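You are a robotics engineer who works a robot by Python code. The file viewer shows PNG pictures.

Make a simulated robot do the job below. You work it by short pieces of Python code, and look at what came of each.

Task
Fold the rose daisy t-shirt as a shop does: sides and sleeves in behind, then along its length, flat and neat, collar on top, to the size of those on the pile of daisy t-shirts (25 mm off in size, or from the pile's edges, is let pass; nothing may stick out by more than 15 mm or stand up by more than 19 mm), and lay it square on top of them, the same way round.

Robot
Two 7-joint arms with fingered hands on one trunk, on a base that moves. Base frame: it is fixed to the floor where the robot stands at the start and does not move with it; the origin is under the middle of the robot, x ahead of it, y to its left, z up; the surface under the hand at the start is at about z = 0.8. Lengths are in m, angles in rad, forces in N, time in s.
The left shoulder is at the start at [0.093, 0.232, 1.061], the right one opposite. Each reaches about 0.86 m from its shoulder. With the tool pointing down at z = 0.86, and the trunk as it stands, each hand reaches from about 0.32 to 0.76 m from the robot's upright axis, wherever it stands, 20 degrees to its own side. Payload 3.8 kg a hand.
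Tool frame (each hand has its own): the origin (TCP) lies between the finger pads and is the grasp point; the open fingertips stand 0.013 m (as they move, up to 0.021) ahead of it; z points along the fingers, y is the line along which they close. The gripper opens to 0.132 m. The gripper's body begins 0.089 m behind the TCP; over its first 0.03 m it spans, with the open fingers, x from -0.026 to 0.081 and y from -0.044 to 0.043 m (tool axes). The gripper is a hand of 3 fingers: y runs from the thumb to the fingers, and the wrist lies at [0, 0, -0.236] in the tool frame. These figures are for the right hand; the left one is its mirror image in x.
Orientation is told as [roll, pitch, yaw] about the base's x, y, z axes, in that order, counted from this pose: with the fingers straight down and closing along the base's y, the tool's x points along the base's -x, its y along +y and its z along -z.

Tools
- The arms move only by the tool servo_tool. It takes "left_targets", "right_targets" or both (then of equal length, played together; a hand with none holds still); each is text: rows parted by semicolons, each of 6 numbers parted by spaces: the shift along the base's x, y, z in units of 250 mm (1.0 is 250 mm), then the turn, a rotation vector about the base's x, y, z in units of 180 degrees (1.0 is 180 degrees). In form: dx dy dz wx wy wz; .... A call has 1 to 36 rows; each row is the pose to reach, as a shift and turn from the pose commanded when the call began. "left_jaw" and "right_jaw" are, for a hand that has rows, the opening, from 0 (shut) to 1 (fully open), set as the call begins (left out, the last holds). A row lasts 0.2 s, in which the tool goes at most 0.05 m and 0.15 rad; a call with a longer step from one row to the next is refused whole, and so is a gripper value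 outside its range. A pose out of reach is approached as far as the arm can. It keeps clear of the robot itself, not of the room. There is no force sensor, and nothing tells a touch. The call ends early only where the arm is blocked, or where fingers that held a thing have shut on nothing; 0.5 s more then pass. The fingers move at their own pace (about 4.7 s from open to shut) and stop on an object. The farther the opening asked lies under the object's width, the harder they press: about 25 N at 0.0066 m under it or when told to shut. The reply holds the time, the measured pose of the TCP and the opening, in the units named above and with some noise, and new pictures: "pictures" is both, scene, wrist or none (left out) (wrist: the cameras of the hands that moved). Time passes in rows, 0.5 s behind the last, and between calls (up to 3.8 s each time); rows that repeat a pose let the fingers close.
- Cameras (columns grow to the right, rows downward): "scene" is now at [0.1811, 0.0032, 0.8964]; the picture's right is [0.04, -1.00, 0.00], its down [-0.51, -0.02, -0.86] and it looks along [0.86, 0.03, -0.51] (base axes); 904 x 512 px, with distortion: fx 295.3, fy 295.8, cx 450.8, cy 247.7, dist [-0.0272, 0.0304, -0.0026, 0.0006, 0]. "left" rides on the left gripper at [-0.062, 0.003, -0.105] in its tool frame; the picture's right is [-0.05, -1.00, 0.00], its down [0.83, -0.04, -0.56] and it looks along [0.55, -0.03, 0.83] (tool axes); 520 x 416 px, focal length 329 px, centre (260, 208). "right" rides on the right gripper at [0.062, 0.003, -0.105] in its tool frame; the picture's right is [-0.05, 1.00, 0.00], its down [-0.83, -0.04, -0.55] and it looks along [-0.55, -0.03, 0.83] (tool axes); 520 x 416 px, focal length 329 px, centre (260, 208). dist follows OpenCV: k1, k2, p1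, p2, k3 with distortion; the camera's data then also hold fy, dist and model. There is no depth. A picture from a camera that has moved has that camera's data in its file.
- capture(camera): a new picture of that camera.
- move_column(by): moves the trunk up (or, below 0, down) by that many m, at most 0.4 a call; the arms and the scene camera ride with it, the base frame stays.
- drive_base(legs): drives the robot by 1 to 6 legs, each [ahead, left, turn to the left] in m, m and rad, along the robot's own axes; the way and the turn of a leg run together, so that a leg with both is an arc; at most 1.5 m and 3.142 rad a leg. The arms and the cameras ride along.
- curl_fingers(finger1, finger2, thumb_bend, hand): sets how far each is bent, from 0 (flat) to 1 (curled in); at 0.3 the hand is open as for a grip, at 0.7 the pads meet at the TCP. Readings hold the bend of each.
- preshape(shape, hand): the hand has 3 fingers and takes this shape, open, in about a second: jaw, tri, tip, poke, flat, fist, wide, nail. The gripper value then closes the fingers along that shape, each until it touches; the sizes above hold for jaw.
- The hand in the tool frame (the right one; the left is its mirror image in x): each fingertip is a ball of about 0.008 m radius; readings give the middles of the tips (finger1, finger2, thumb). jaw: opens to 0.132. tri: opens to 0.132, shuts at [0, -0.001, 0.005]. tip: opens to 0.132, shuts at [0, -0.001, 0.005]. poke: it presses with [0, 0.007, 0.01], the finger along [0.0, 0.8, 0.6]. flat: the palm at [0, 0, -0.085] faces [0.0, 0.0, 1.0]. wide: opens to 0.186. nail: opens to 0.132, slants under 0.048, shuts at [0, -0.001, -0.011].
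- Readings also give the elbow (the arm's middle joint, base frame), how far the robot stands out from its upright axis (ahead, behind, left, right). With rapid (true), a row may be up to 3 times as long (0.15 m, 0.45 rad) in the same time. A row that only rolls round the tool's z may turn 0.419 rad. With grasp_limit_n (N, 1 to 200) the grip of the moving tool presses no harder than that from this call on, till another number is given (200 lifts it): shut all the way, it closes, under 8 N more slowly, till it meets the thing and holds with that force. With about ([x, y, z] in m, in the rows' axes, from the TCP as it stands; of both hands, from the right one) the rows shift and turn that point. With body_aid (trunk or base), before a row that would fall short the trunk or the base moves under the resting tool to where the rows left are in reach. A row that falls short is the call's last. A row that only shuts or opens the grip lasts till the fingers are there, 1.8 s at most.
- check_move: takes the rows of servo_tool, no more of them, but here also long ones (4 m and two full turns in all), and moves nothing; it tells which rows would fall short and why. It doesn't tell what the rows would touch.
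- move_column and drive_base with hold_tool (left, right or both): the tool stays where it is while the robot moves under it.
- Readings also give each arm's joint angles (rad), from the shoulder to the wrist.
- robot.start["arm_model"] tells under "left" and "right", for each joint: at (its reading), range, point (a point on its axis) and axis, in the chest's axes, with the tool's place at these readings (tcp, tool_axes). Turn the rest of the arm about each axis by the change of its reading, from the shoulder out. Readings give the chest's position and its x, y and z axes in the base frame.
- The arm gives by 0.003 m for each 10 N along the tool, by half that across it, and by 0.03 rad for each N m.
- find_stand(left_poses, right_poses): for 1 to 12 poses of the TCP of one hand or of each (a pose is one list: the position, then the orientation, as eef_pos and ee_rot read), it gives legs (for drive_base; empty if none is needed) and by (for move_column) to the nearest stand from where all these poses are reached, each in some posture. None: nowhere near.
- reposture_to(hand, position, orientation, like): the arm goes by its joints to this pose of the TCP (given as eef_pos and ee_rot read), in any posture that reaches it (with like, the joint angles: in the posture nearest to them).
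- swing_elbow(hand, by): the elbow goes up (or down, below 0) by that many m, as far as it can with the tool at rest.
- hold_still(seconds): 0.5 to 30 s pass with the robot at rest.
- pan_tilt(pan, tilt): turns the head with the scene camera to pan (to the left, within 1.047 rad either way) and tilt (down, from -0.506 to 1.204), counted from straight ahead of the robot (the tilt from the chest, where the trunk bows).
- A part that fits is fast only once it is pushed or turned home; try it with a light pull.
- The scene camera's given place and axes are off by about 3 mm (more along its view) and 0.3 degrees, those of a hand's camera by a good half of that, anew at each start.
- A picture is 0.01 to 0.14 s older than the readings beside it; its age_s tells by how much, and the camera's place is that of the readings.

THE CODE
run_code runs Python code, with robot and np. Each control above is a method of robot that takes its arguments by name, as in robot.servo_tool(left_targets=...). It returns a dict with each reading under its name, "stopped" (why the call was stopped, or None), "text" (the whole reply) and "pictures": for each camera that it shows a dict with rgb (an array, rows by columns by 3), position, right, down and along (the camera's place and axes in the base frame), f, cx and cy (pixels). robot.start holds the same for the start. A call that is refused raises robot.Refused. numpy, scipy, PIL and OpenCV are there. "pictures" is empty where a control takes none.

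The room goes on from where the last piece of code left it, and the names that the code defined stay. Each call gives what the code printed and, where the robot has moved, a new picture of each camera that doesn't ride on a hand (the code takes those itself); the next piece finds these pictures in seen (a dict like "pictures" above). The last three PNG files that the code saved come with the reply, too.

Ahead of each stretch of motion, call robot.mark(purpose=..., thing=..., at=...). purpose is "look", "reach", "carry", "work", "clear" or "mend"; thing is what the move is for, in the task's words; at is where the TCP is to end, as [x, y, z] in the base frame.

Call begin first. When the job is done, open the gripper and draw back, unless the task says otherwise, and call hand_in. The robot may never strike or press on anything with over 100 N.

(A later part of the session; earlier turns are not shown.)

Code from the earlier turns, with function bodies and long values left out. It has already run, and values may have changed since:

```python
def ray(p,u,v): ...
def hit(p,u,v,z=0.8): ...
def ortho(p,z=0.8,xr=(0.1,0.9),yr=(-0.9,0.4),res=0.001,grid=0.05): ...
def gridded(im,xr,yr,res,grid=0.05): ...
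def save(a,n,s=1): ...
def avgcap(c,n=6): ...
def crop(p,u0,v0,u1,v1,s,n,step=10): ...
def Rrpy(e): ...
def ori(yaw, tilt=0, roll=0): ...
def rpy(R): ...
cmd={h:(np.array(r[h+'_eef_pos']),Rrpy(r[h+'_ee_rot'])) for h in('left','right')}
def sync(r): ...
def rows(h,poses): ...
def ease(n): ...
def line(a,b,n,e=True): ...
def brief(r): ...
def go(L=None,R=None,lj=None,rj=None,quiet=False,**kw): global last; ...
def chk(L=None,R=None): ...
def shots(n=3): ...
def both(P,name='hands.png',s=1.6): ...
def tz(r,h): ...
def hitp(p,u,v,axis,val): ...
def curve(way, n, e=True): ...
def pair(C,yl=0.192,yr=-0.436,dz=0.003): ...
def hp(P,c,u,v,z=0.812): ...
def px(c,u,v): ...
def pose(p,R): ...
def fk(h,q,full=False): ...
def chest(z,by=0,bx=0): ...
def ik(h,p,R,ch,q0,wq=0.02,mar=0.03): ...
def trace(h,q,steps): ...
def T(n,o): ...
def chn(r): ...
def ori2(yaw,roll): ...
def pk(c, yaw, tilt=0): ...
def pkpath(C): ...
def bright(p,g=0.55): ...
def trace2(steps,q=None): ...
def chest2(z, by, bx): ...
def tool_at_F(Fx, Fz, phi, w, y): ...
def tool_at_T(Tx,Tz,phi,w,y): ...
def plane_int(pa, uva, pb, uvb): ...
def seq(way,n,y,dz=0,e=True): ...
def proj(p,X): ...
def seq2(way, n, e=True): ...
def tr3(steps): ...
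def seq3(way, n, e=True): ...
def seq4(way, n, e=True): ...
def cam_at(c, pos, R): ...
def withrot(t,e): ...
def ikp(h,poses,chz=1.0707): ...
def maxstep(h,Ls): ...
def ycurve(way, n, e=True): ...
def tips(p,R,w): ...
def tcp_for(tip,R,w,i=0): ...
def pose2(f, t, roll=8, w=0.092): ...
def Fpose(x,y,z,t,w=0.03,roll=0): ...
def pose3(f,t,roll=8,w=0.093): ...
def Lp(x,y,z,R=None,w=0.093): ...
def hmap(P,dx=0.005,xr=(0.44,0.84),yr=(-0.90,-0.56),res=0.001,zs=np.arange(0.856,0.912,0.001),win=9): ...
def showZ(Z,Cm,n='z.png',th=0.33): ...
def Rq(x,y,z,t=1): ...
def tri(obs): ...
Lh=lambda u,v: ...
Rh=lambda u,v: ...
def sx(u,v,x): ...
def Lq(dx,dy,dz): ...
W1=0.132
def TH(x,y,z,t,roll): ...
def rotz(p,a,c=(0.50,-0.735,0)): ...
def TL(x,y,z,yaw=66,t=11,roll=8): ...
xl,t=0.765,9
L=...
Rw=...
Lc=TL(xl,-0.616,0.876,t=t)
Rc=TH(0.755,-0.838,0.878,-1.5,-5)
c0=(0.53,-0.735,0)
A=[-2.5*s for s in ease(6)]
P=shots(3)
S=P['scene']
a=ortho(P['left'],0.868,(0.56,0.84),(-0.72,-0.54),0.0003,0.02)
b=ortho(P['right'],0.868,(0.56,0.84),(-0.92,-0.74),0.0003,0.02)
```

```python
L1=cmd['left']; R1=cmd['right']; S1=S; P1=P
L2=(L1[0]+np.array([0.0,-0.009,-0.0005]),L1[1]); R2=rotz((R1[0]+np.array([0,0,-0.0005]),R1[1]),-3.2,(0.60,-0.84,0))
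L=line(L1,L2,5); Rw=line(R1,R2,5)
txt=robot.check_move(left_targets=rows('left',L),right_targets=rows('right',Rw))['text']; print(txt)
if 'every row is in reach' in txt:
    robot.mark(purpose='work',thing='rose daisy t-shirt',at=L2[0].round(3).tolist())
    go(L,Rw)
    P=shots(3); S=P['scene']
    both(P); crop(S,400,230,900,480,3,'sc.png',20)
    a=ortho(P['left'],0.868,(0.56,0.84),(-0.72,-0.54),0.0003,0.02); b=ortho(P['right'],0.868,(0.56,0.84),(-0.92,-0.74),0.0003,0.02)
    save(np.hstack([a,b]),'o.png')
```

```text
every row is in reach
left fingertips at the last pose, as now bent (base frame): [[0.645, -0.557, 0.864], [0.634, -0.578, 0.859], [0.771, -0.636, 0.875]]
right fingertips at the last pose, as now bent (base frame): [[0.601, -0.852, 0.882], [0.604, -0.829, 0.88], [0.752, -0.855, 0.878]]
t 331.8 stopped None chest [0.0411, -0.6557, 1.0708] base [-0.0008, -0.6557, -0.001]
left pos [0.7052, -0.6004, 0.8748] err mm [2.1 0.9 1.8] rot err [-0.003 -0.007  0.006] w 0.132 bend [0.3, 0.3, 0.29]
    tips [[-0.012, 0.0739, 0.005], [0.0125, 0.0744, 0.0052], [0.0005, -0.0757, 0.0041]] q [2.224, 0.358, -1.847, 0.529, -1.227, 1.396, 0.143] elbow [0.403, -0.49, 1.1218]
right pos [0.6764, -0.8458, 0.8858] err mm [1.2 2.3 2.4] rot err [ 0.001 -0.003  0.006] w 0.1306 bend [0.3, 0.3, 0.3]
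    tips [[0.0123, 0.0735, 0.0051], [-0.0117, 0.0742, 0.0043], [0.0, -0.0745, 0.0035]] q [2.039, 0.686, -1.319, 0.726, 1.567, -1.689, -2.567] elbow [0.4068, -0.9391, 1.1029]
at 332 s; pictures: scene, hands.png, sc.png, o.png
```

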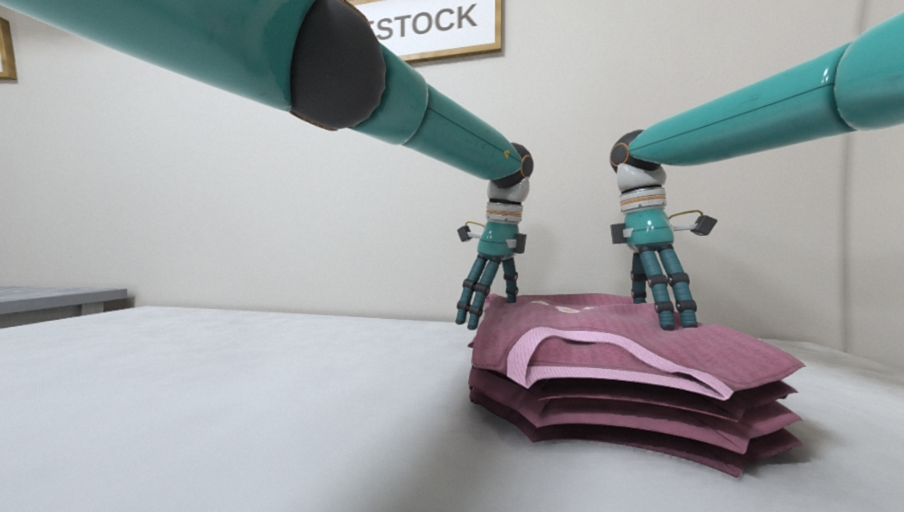

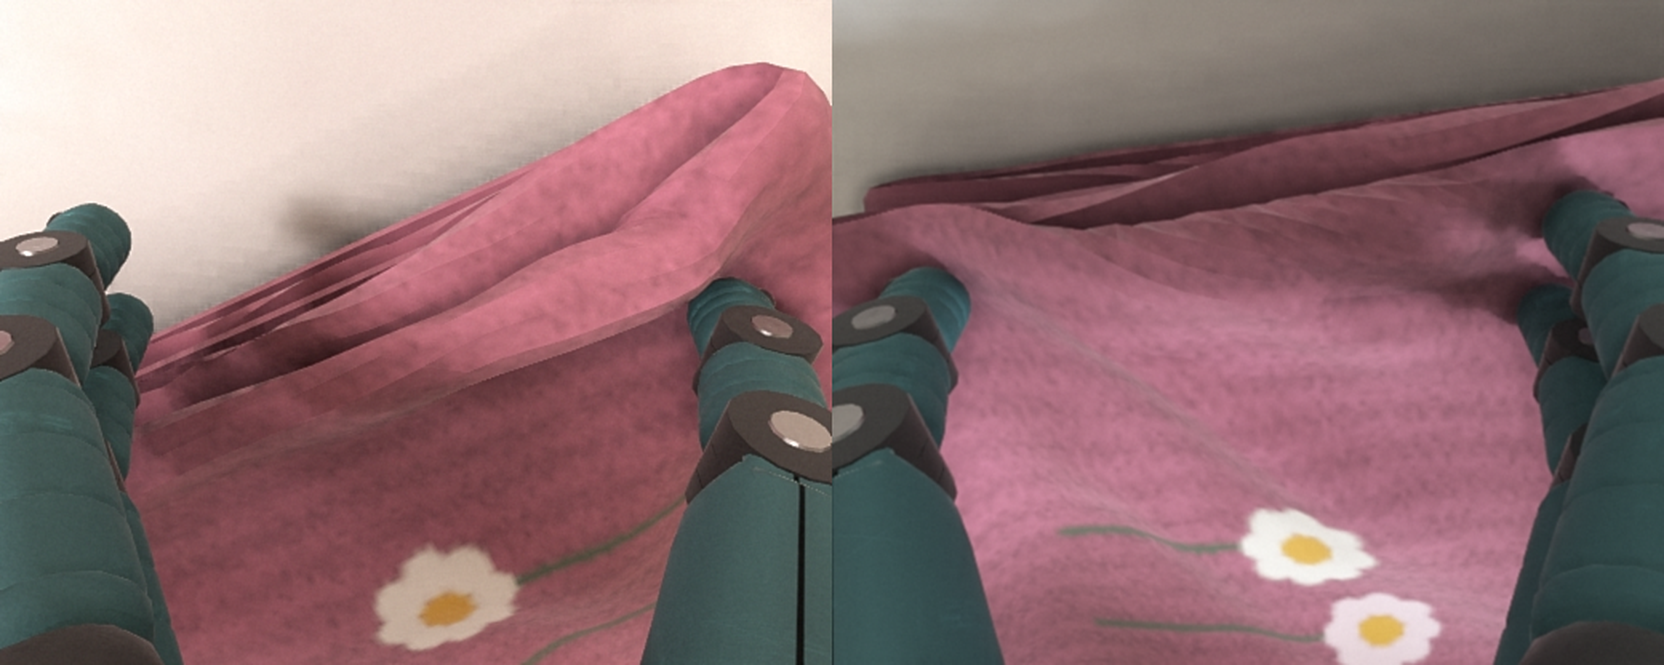

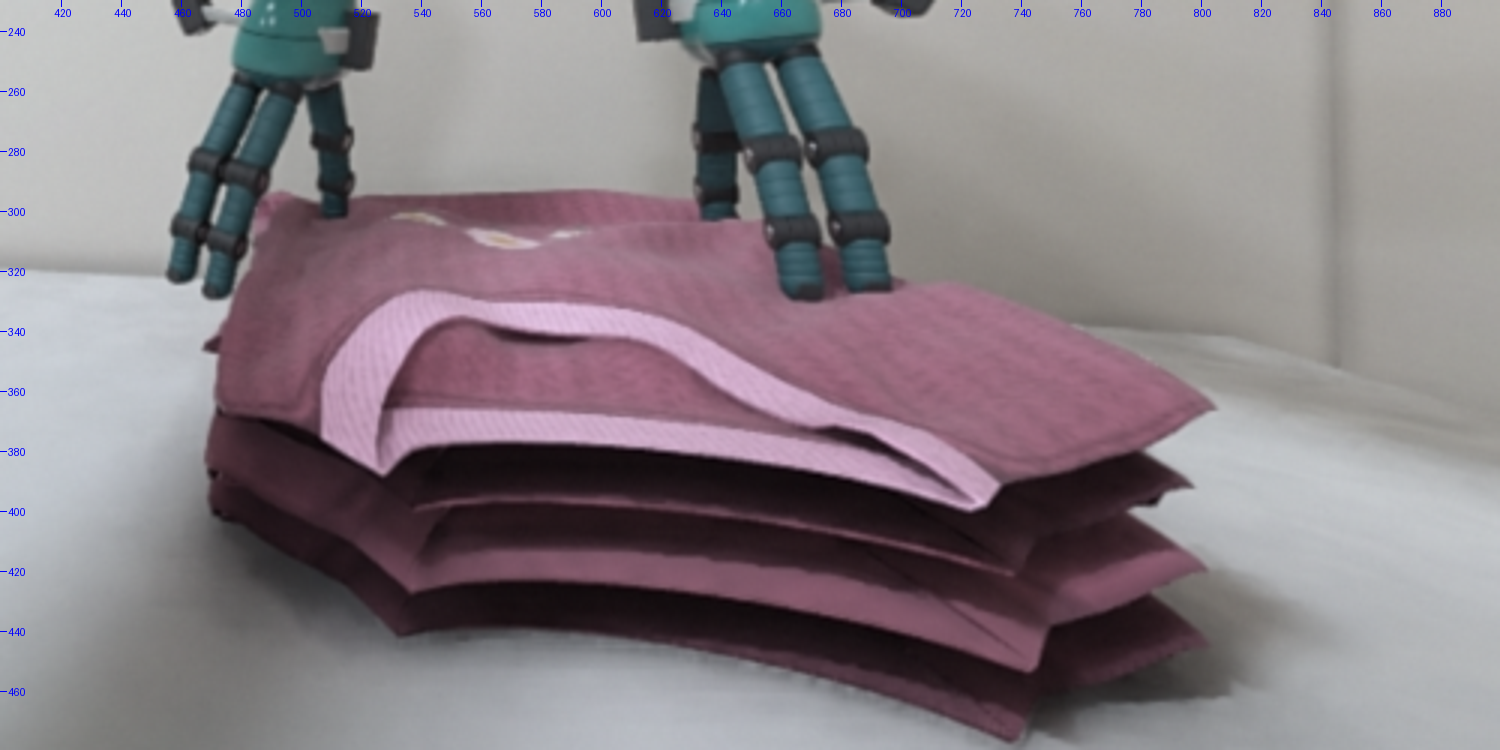

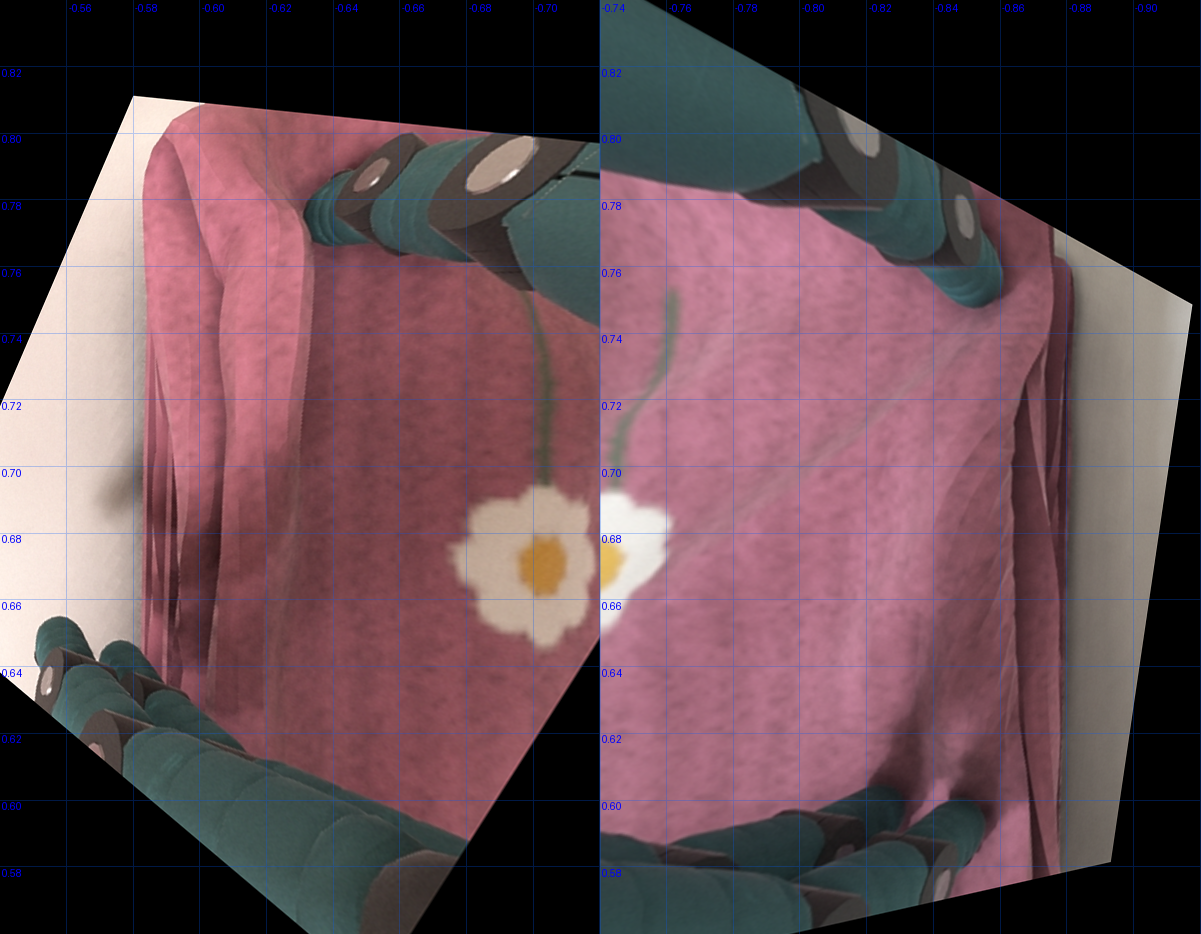

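```python
L3=(L2[0]+np.array([-0.001,0.017,0.0035]),L2[1]); R3=rotz((R2[0]+np.array([0.001,0.001,0.0035]),R2[1]),3.2,(0.60,-0.84,0))
La=(L2[0]+np.array([0,0.0005,0.003]),L2[1]); Ra=(R2[0]+np.array([0,0,0.003]),R2[1])
L=[La]+line(La,L3,6); Rw=[Ra]+line(Ra,R3,6)
robot.mark(purpose='work',thing='rose daisy t-shirt',at=L3[0].round(3).tolist())
go(L,Rw)
P=shots(3); S=P['scene']
both(P); crop(S,400,230,900,480,3,'sc.png',20)
a=ortho(P['left'],0.868,(0.56,0.84),(-0.72,-0.54),0.0003,0.02); b=ortho(P['right'],0.868,(0.56,0.84),(-0.92,-0.74),0.0003,0.02)
save(np.hstack([a,b]),'o.png')
```

```text
t 334.1 stopped None chest [0.0417, -0.6564, 1.0708] base [-0.0008, -0.6557, -0.001]
left pos [0.7032, -0.5854, 0.8773] err mm [ 1.1 -1.1  0.8] rot err [-0.001  0.    -0.001] w 0.132 bend [0.3, 0.3, 0.3]
    tips [[-0.012, 0.0739, 0.005], [0.0125, 0.0744, 0.0052], [0.0003, -0.0753, 0.004]] q [2.236, 0.429, -1.848, 0.63, -1.23, 1.382, 0.161] elbow [0.4059, -0.468, 1.1321]
right pos [0.6778, -0.8418, 0.8882] err mm [1.3 1.1 1.3] rot err [ 0.007 -0.003  0.002] w 0.132 bend [0.3, 0.3, 0.3]
    tips [[0.0123, 0.0735, 0.0051], [-0.0117, 0.0742, 0.0043], [0.0, -0.0745, 0.0035]] q [2.044, 0.675, -1.314, 0.716, 1.564, -1.691, -2.618] elbow [0.408, -0.9351, 1.1039]
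at 334 s; pictures: scene, hands.png, sc.png, o.png
```

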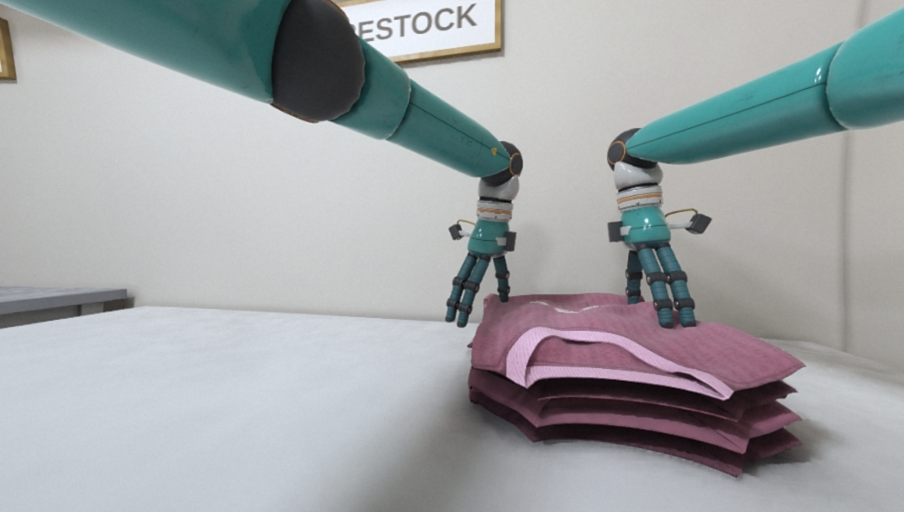

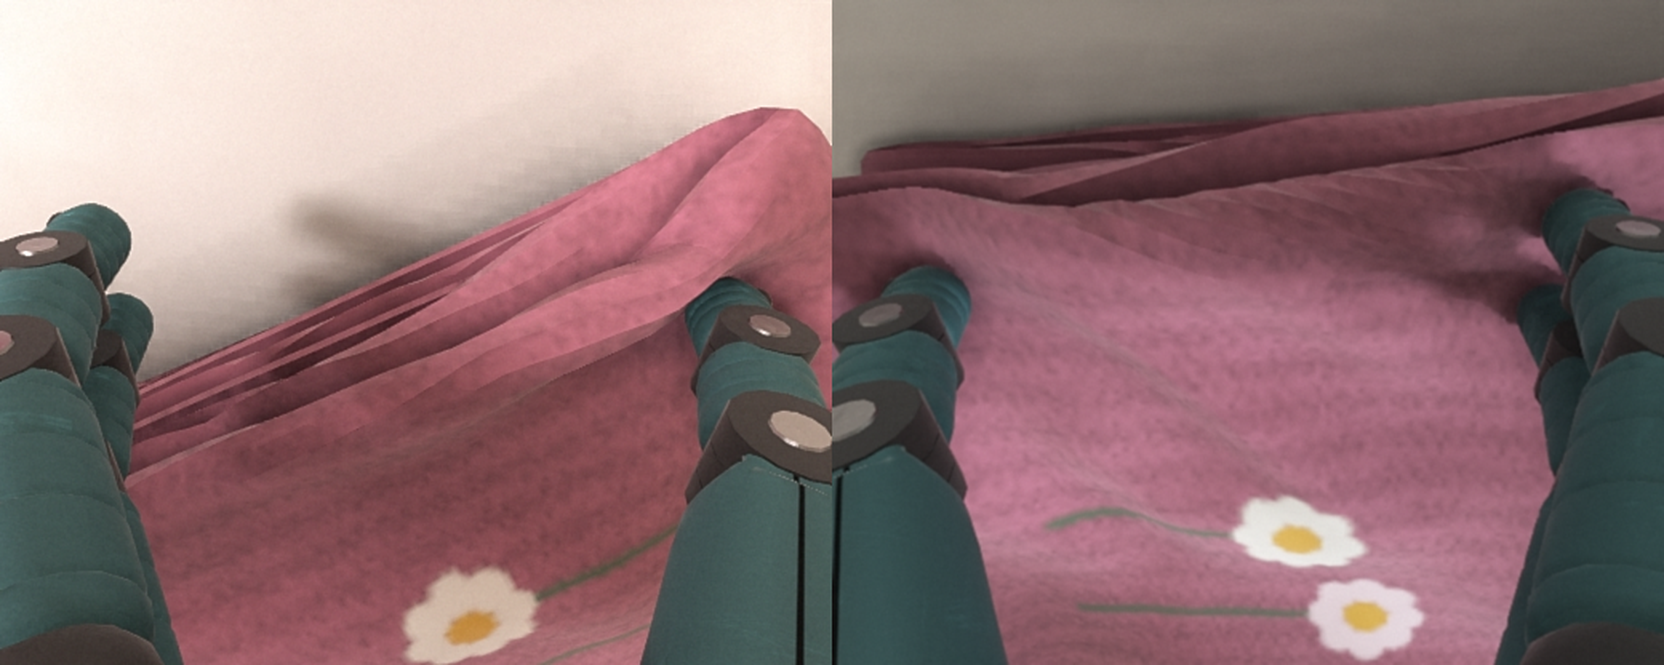

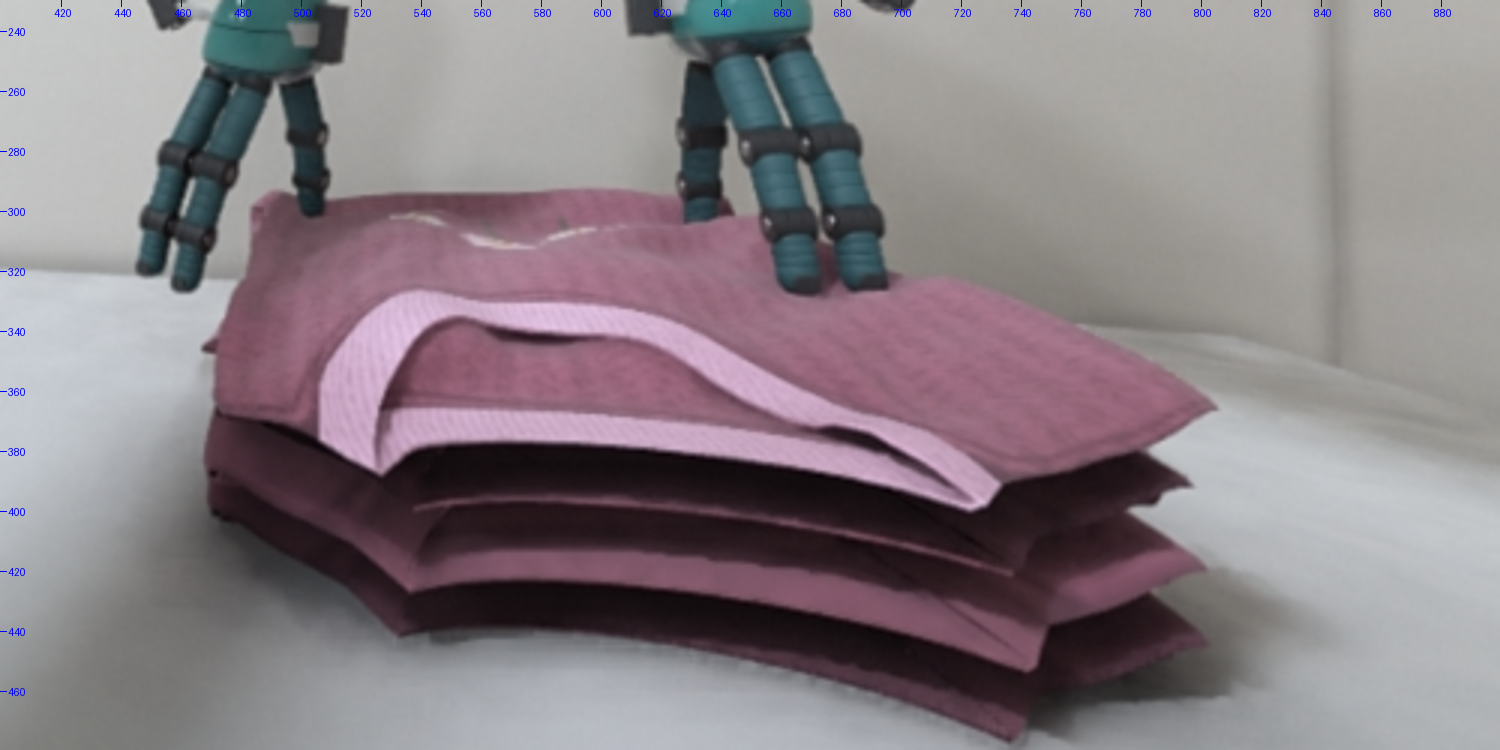

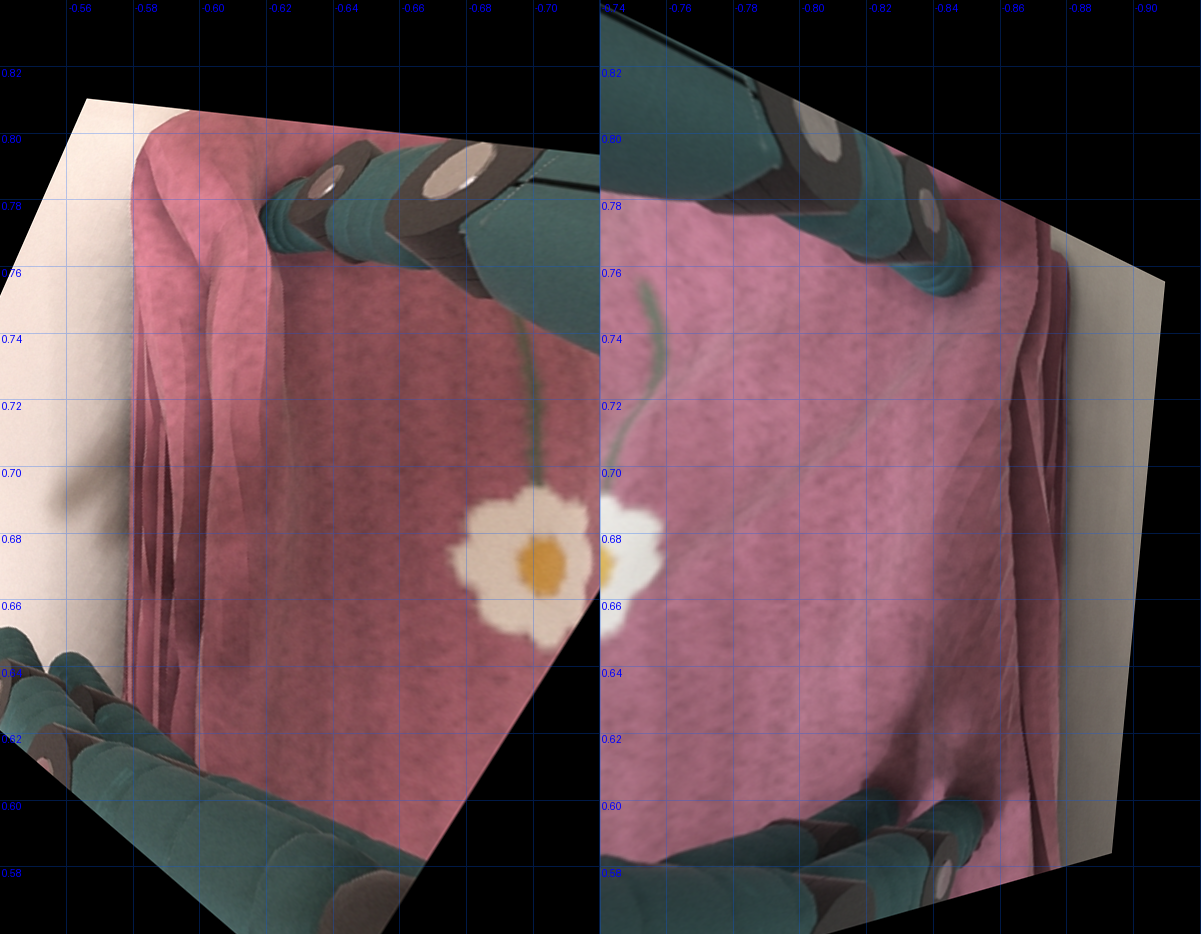

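```python
Lp0=cmd['left']; Rp0=cmd['right']
def TL2(x,y,z,t=15): return TL(x,y,z,yaw=66,t=t)
L=[(Lp0[0]+np.array([0,0,0.004]),Lp0[1]),(Lp0[0]+np.array([0,0.001,0.014]),Lp0[1]),TL(0.771,-0.610,0.903,yaw=64.5,t=11),TL(0.775,-0.595,0.905,yaw=65,t=13),TL2(0.779,-0.578,0.900,14),TL2(0.782,-0.566,0.889),TL2(0.784,-0.562,0.877),TL2(0.784,-0.563,0.869),TL2(0.784,-0.567,0.867)]
Rup=(Rp0[0]+np.array([-0.004,0,0.03]),ori(88,2,-5))
Rw=[(Rp0[0]+np.array([0,0,0.004]),Rp0[1]),(Rp0[0]+np.array([-0.001,0,0.014]),Rp0[1]),Rup]+line(Rup,(np.array([0.66,-0.842,0.98]),ori(90,10,-8)),6)
push=line(L[-1],TL2(0.784,-0.590,0.867),7)
print(maxstep('left',L+push),[q.round(3) for q in tips(*push[-1],W1)])
txt=robot.check_move(left_targets=rows('left',L+push),right_targets=rows('right',Rw+[Rw[-1]]*7))['text']; print(txt)
if 'every row is in reach' in txt:
    robot.mark(purpose='reach',thing='rose daisy t-shirt',at=L[-1][0].round(3).tolist())
    go(L,Rw)
    P=shots(3); S=P['scene']; Pb=P
    both(P); crop(S,400,230,900,480,3,'sc.png',20)
    a=ortho(P['left'],0.868,(0.56,0.84),(-0.72,-0.54),0.0003,0.02); b=ortho(P['right'],0.876,(0.56,0.84),(-0.92,-0.54),0.0003,0.02)
    save(np.hstack([a,b]),'o.png')
```

```text
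(np.float64(0.017642775539280005), np.float64(0.03598077682984295)) [array([ 0.648, -0.536,  0.837]), array([ 0.657, -0.514,  0.842]), array([ 0.784, -0.59 ,  0.867])]
every row is in reach
left fingertips at the last pose, as now bent (base frame): [[0.658, -0.515, 0.842], [0.649, -0.536, 0.836], [0.785, -0.591, 0.866]]
right fingertips at the last pose, as now bent (base frame): [[0.589, -0.856, 0.965], [0.589, -0.832, 0.961], [0.736, -0.84, 0.99]]
t 336.4 stopped None chest [0.0418, -0.6568, 1.0715] base [-0.0008, -0.6558, -0.001]
left pos [0.7178, -0.5363, 0.8572] err mm [ 1.  -1.4 -0.3] rot err [ 0.     0.004 -0.   ] w 0.132 bend [0.3, 0.3, 0.28]
    tips [[-0.012, 0.0739, 0.005], [0.0125, 0.0744, 0.0052], [0.0003, -0.0753, 0.004]] q [2.22, 0.599, -1.89, 0.878, -1.326, 1.213, 0.286] elbow [0.407, -0.414, 1.1399]
right pos [0.6611, -0.8418, 0.981] err mm [1.1 0.2 1. ] rot err [ 0.004 -0.003  0.001] w 0.132 bend [0.3, 0.3, 0.3]
    tips [[0.0123, 0.0735, 0.0051], [-0.0117, 0.0742, 0.0043], [0.0, -0.0745, 0.0035]] q [2.154, 0.883, -1.302, 1.147, 1.515, -1.705, -2.431] elbow [0.3868, -0.9891, 1.155]
at 336 s; pictures: scene, hands.png, sc.png, o.png
```

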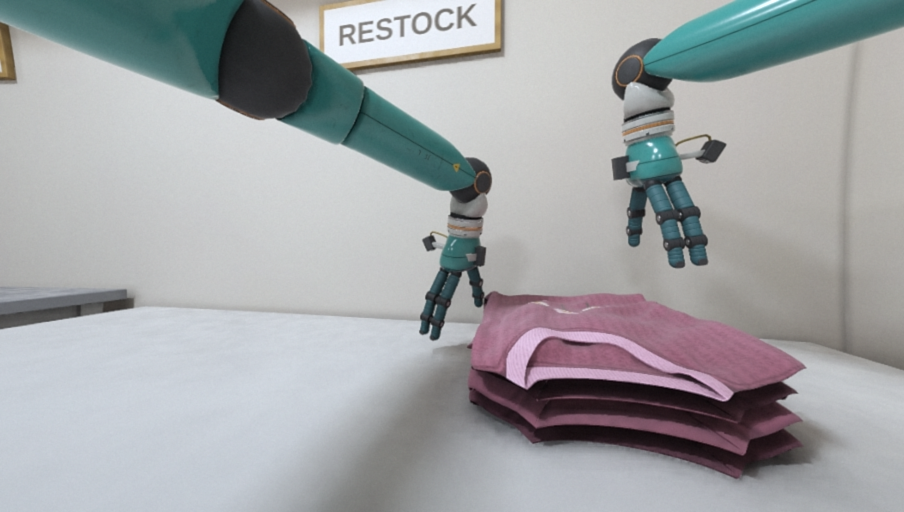

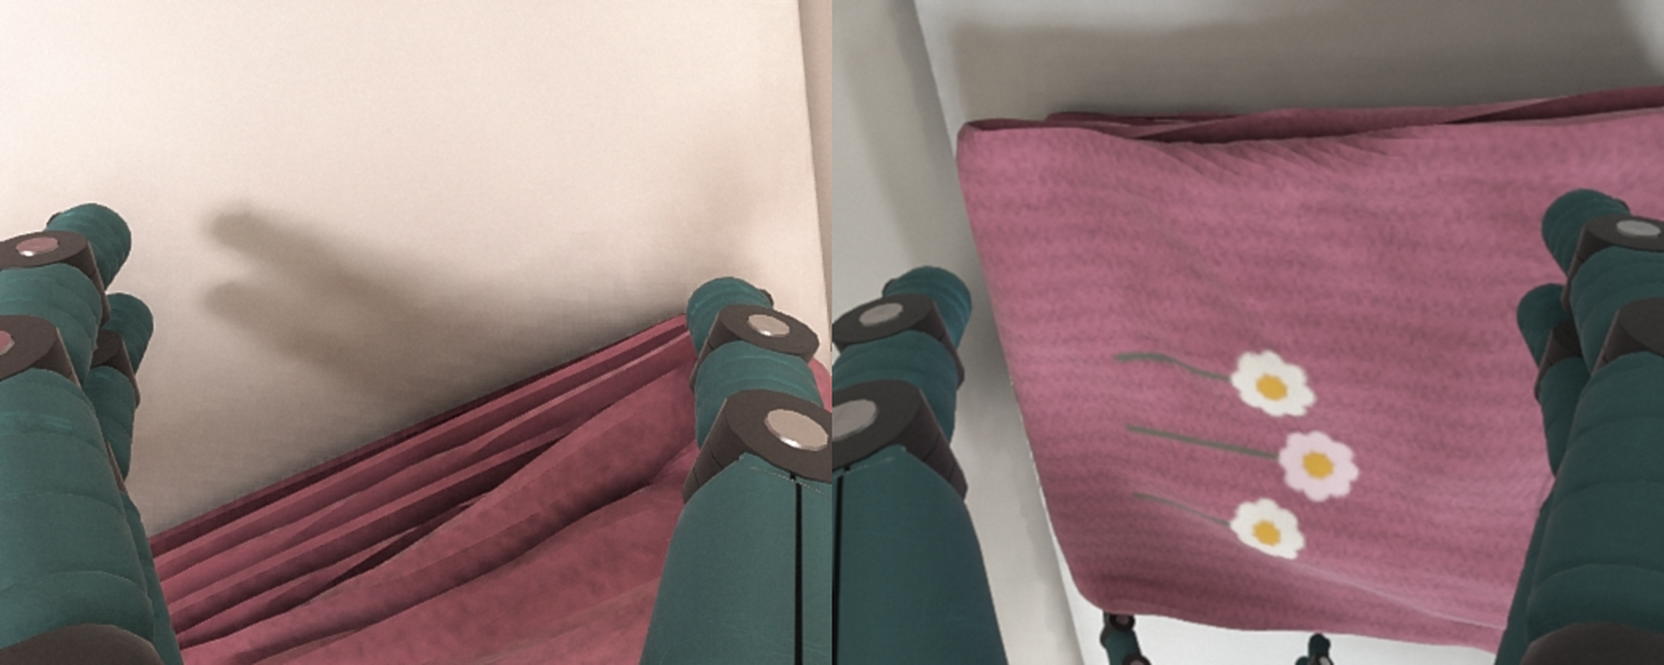

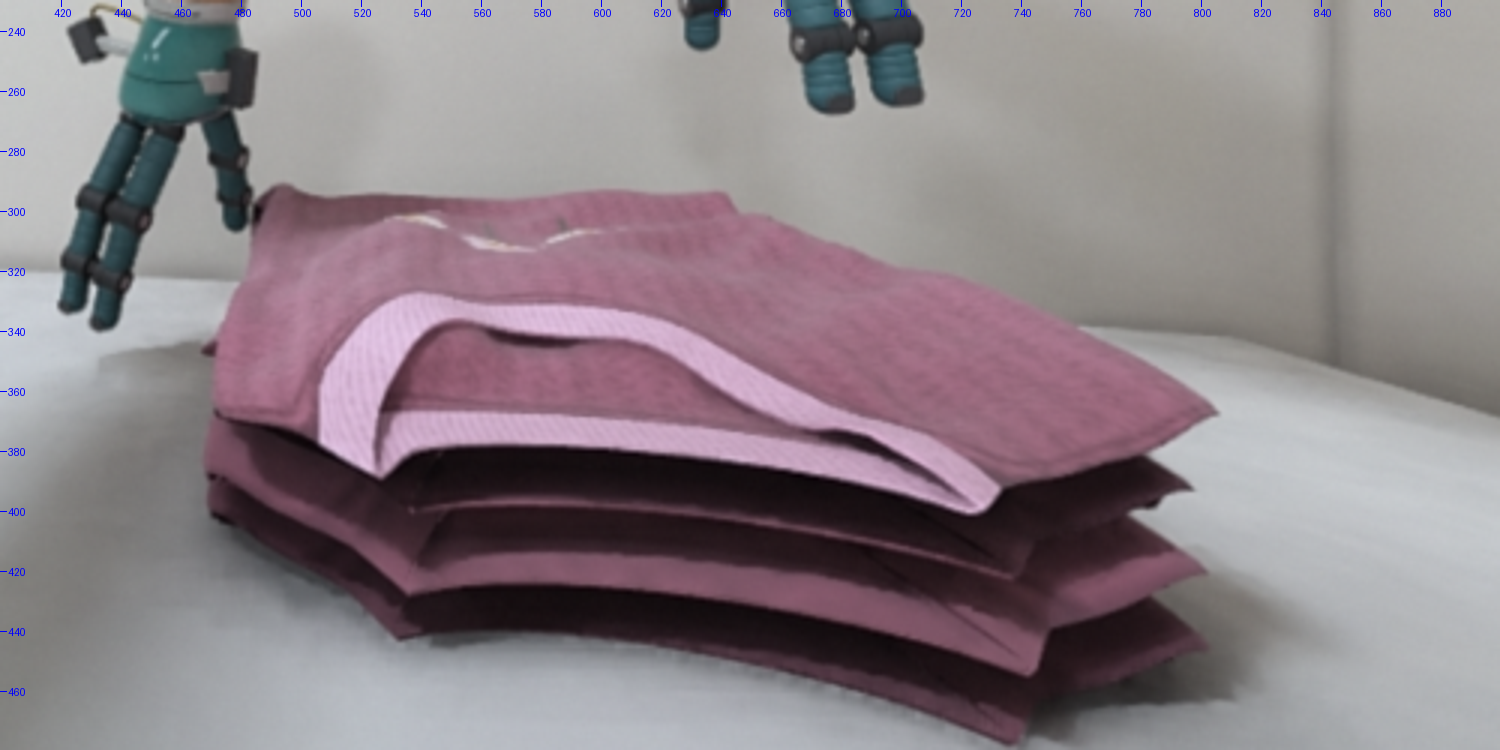

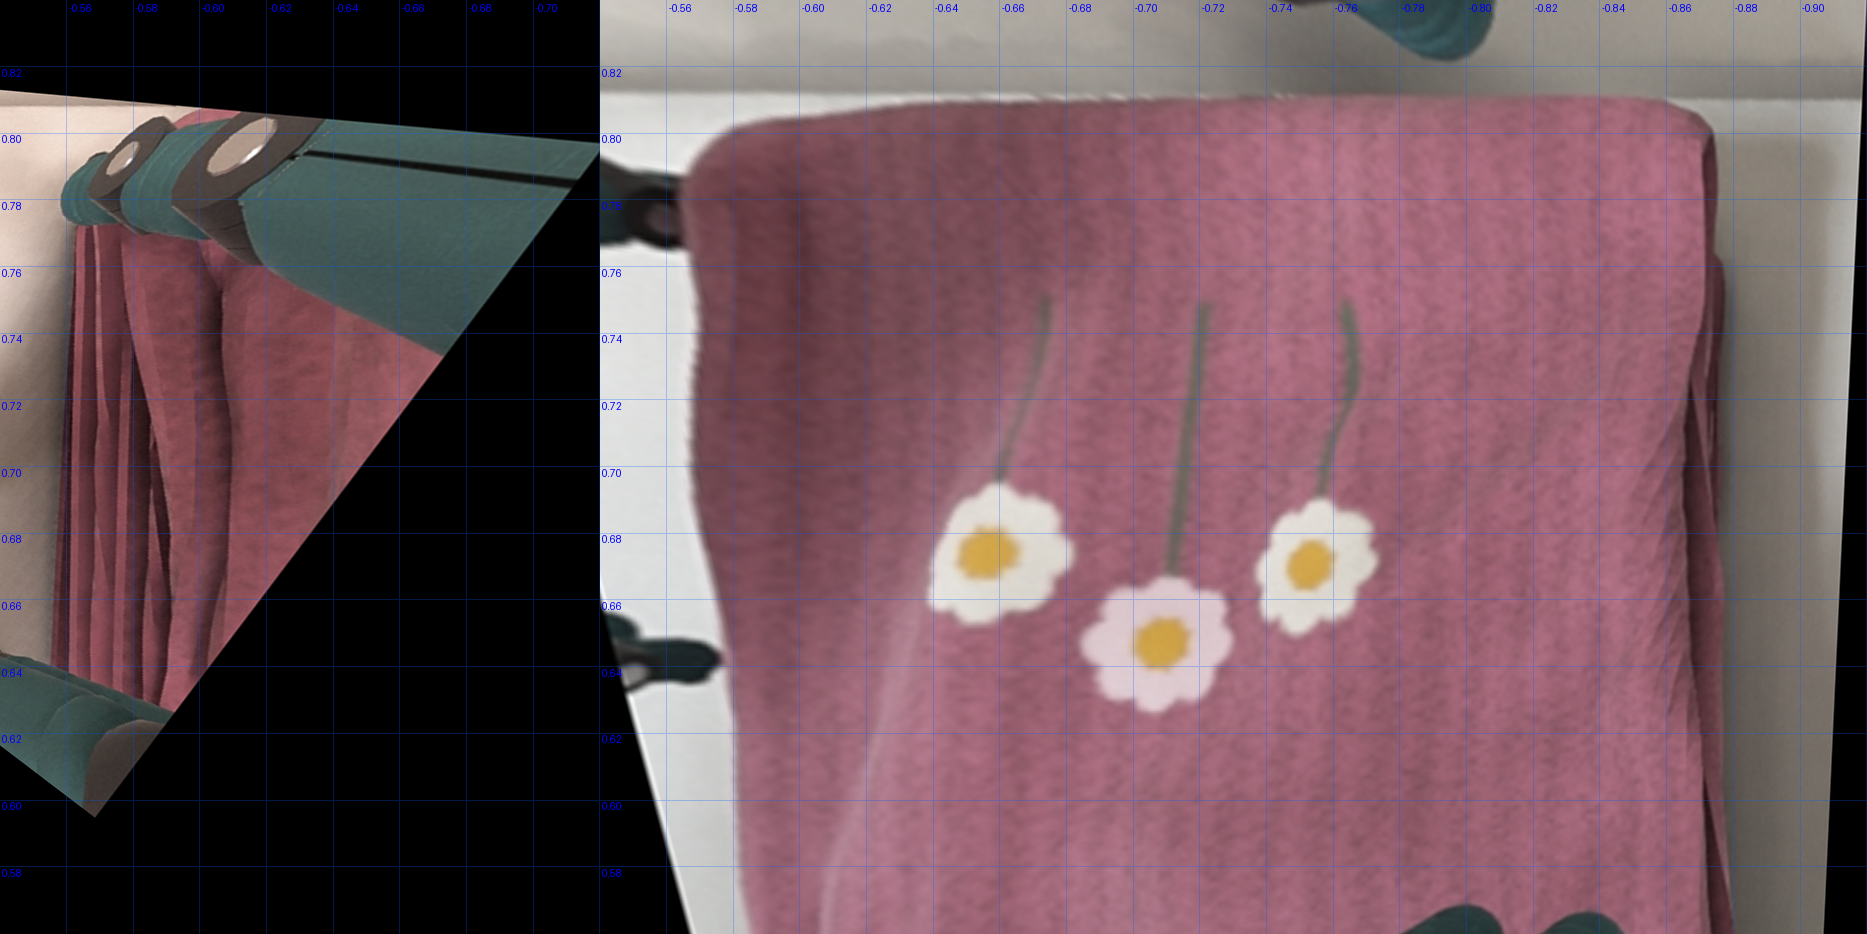

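```python
push=line(cmd['left'],TL2(0.786,-0.590,0.867),7)
robot.mark(purpose='work',thing='rose daisy t-shirt',at=push[-1][0].round(3).tolist())
go(push)
P=shots(3); S=P['scene']
both(P); crop(S,460,275,700,400,6,'sc2.png')
a=ortho(P['left'],0.865,(0.56,0.84),(-0.72,-0.54),0.0003,0.02); b=ortho(P['right'],0.876,(0.56,0.84),(-0.92,-0.54),0.0003,0.02)
save(np.hstack([a,b]),'o.png')
```

```text
t 338.2 stopped None chest [0.0419, -0.6564, 1.0715] base [-0.0008, -0.6557, -0.001]
left pos [0.72, -0.558, 0.8577] err mm [ 1.2 -0.1  0.2] rot err [-0.001  0.001  0.002] w 0.132 bend [0.3, 0.3, 0.29]
    tips [[-0.012, 0.0739, 0.005], [0.0125, 0.0744, 0.0052], [0.0003, -0.0753, 0.004]] q [2.215, 0.529, -1.878, 0.799, -1.319, 1.234, 0.283] elbow [0.4078, -0.435, 1.1339]
right pos [0.6611, -0.8407, 0.9807] err mm [1.1 1.3 0.7] rot err [ 0.004 -0.001  0.002] w 0.132 bend [0.3, 0.3, 0.3]
    tips [[0.0123, 0.0735, 0.0051], [-0.0117, 0.0742, 0.0043], [0.0, -0.0745, 0.0035]] q [2.154, 0.881, -1.302, 1.145, 1.515, -1.705, -2.431] elbow [0.3868, -0.9891, 1.155]
at 338 s; pictures: scene, hands.png, sc2.png, o.png
```

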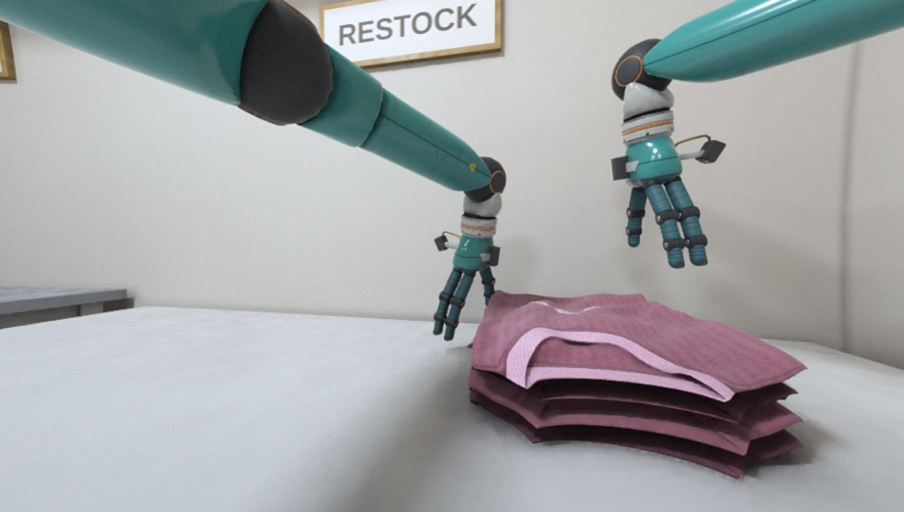

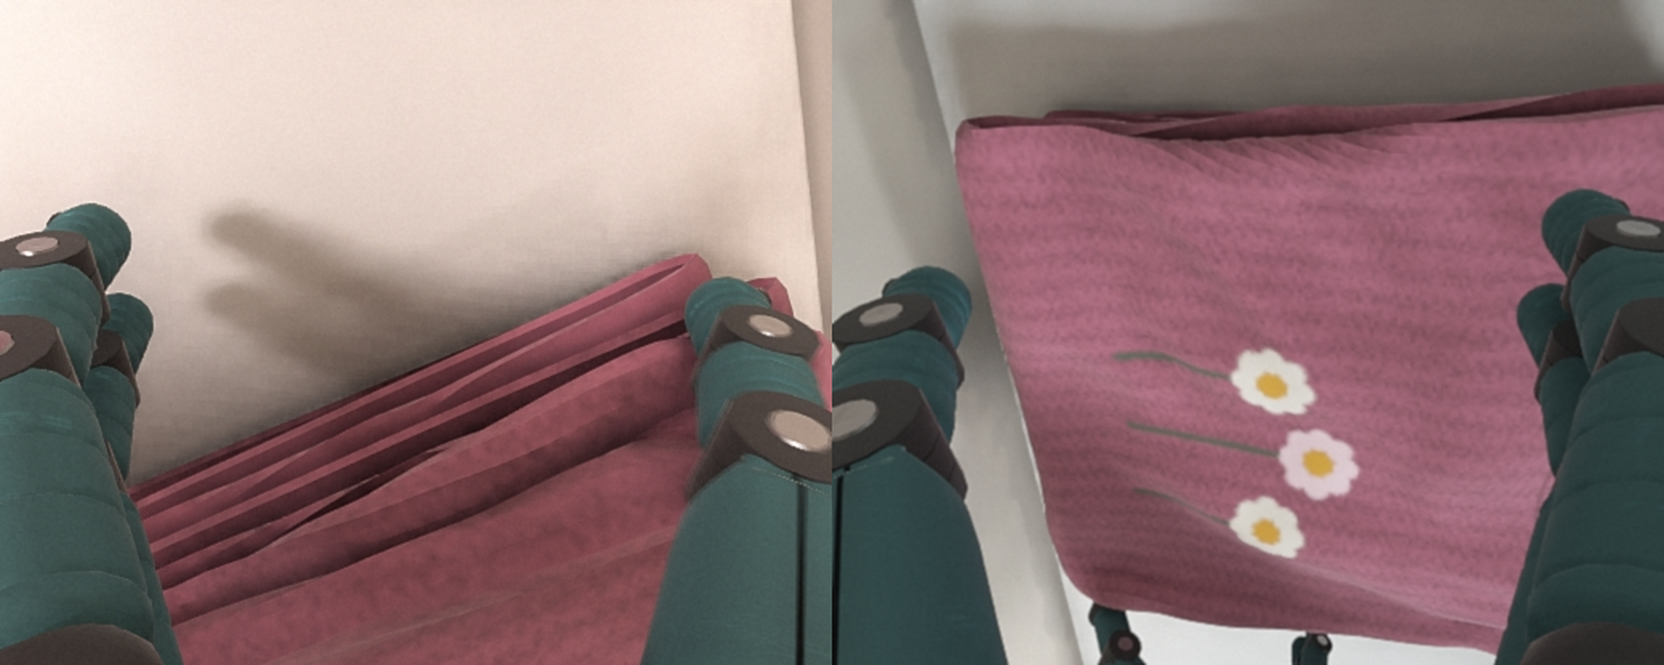

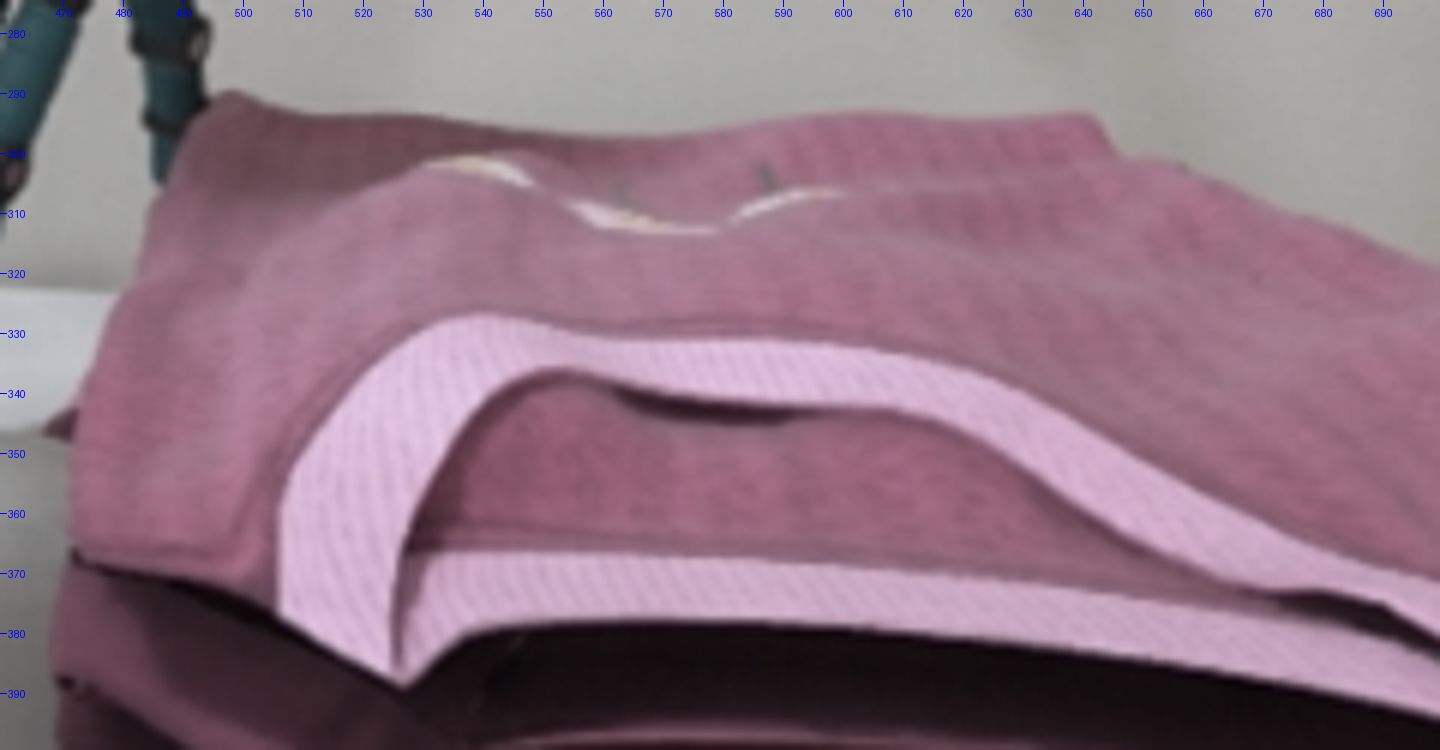

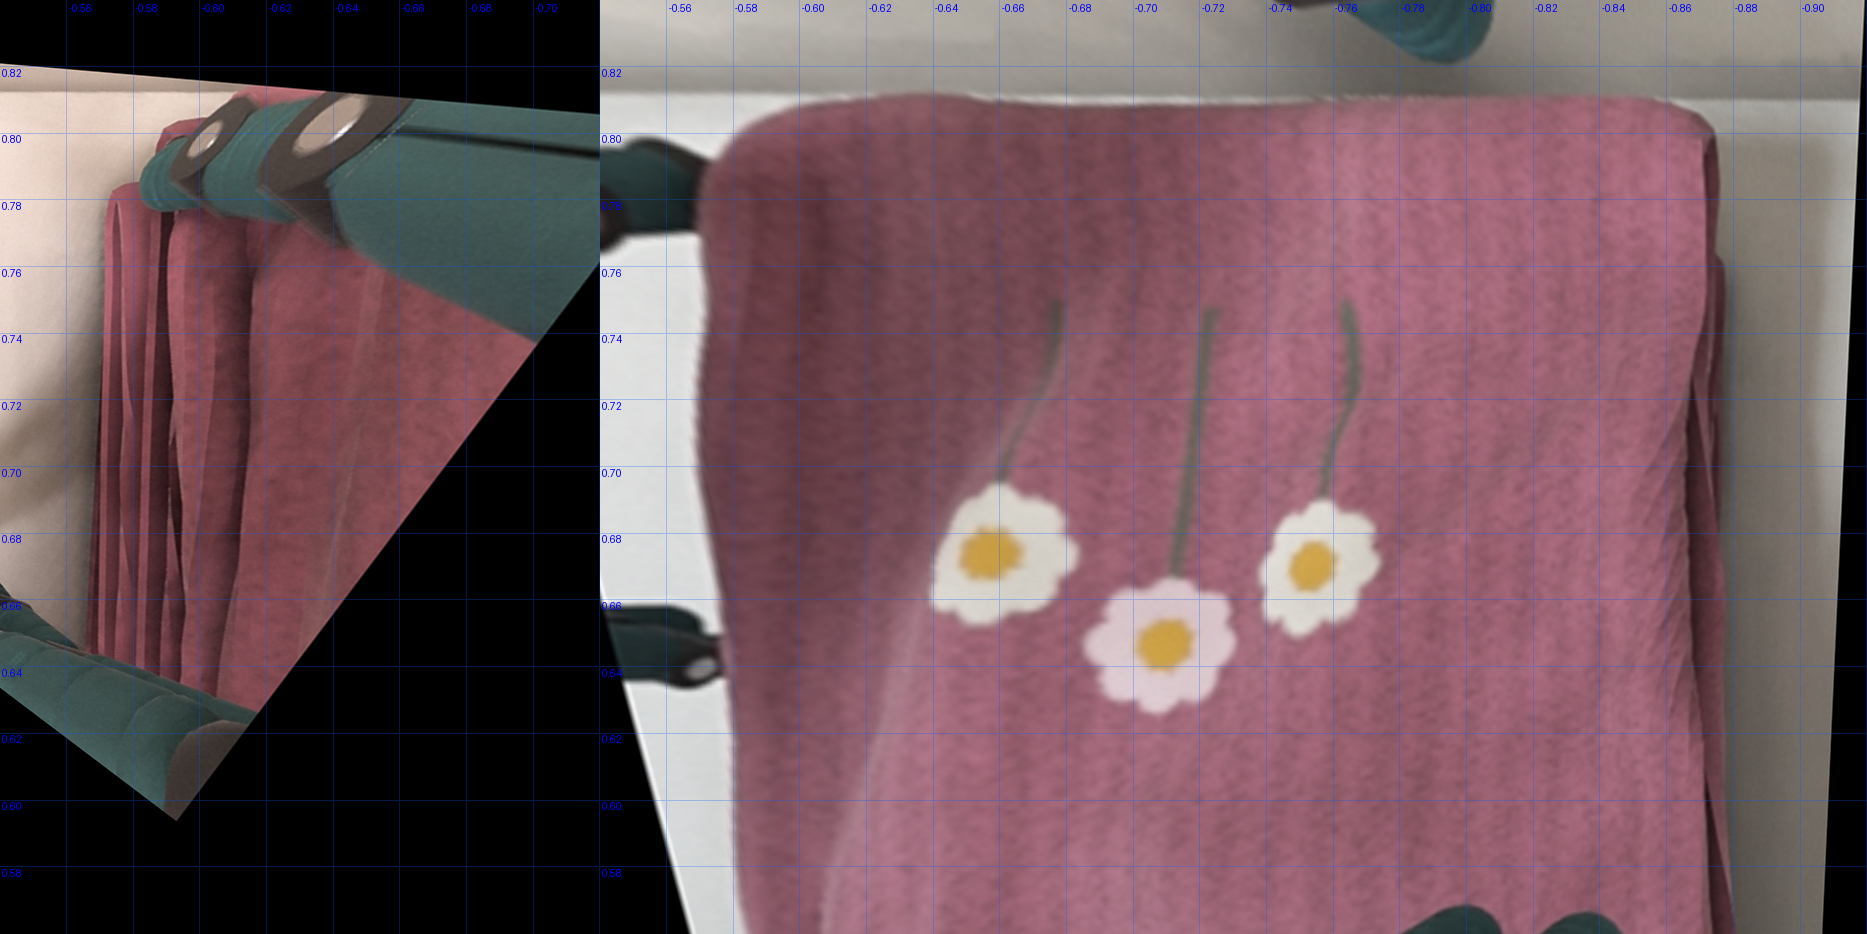

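```python
L=line(cmd['left'],TL2(0.786,-0.597,0.869),3)+[TL2(0.786,-0.594,0.8695),TL2(0.785,-0.586,0.870),TL2(0.783,-0.576,0.872),TL2(0.778,-0.566,0.880),TL2(0.768,-0.563,0.900,14)]
L+=line(L[-1],(np.array([0.62,-0.612,1.01]),ori(90,8,8)),9)
print(maxstep('left',L))
txt=robot.check_move(left_targets=rows('left',L))['text']; print(txt.split('\n')[0])
if 'every row is in reach' in txt:
    robot.mark(purpose='work',thing='rose daisy t-shirt',at=L[2][0].round(3).tolist())
    go(L[:3],quiet=True)
    robot.mark(purpose='clear',thing='rose daisy t-shirt',at=L[-1][0].round(3).tolist())
    go(L[3:])
    P=shots(4); S=P['scene']
    both(P); crop(S,400,230,900,480,3,'sc.png',20)
    a=ortho(P['left'],0.870,(0.40,0.86),(-0.92,-0.54),0.0005,0.02); b=ortho(P['right'],0.872,(0.40,0.86),(-0.92,-0.54),0.0005,0.02)
    save(np.hstack([a,b]),'o.png')
```

```text
(np.float64(0.02367784894536838), np.float64(0.059794259709578045))
every row is in reach
t 342.9 stopped None chest [0.0419, -0.6567, 1.0719] base [-0.0008, -0.6558, -0.001]
left pos [0.6206, -0.6127, 1.0094] err mm [ 0.6 -0.7 -0.6] rot err [0.001 0.006 0.006] w 0.1306 bend [0.3, 0.3, 0.31]
    tips [[-0.012, 0.0739, 0.005], [0.0125, 0.0744, 0.0052], [0.0003, -0.0753, 0.0041]] q [2.532, 0.592, -1.854, 1.023, -1.107, 1.538, 0.848] elbow [0.3739, -0.4381, 1.2381]
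right pos [0.6611, -0.841, 0.9805] err mm [1.1 1.  0.5] rot err [ 0.004 -0.001  0.   ] w 0.132 bend [0.3, 0.3, 0.3]
    tips [[0.0123, 0.0735, 0.0051], [-0.0117, 0.0742, 0.0043], [0.0, -0.0745, 0.0035]] q [2.164, 0.885, -1.326, 1.145, 1.532, -1.693, -2.431] elbow [0.387, -0.9889, 1.158]
at 343 s; pictures: scene, hands.png, sc.png, o.png
```

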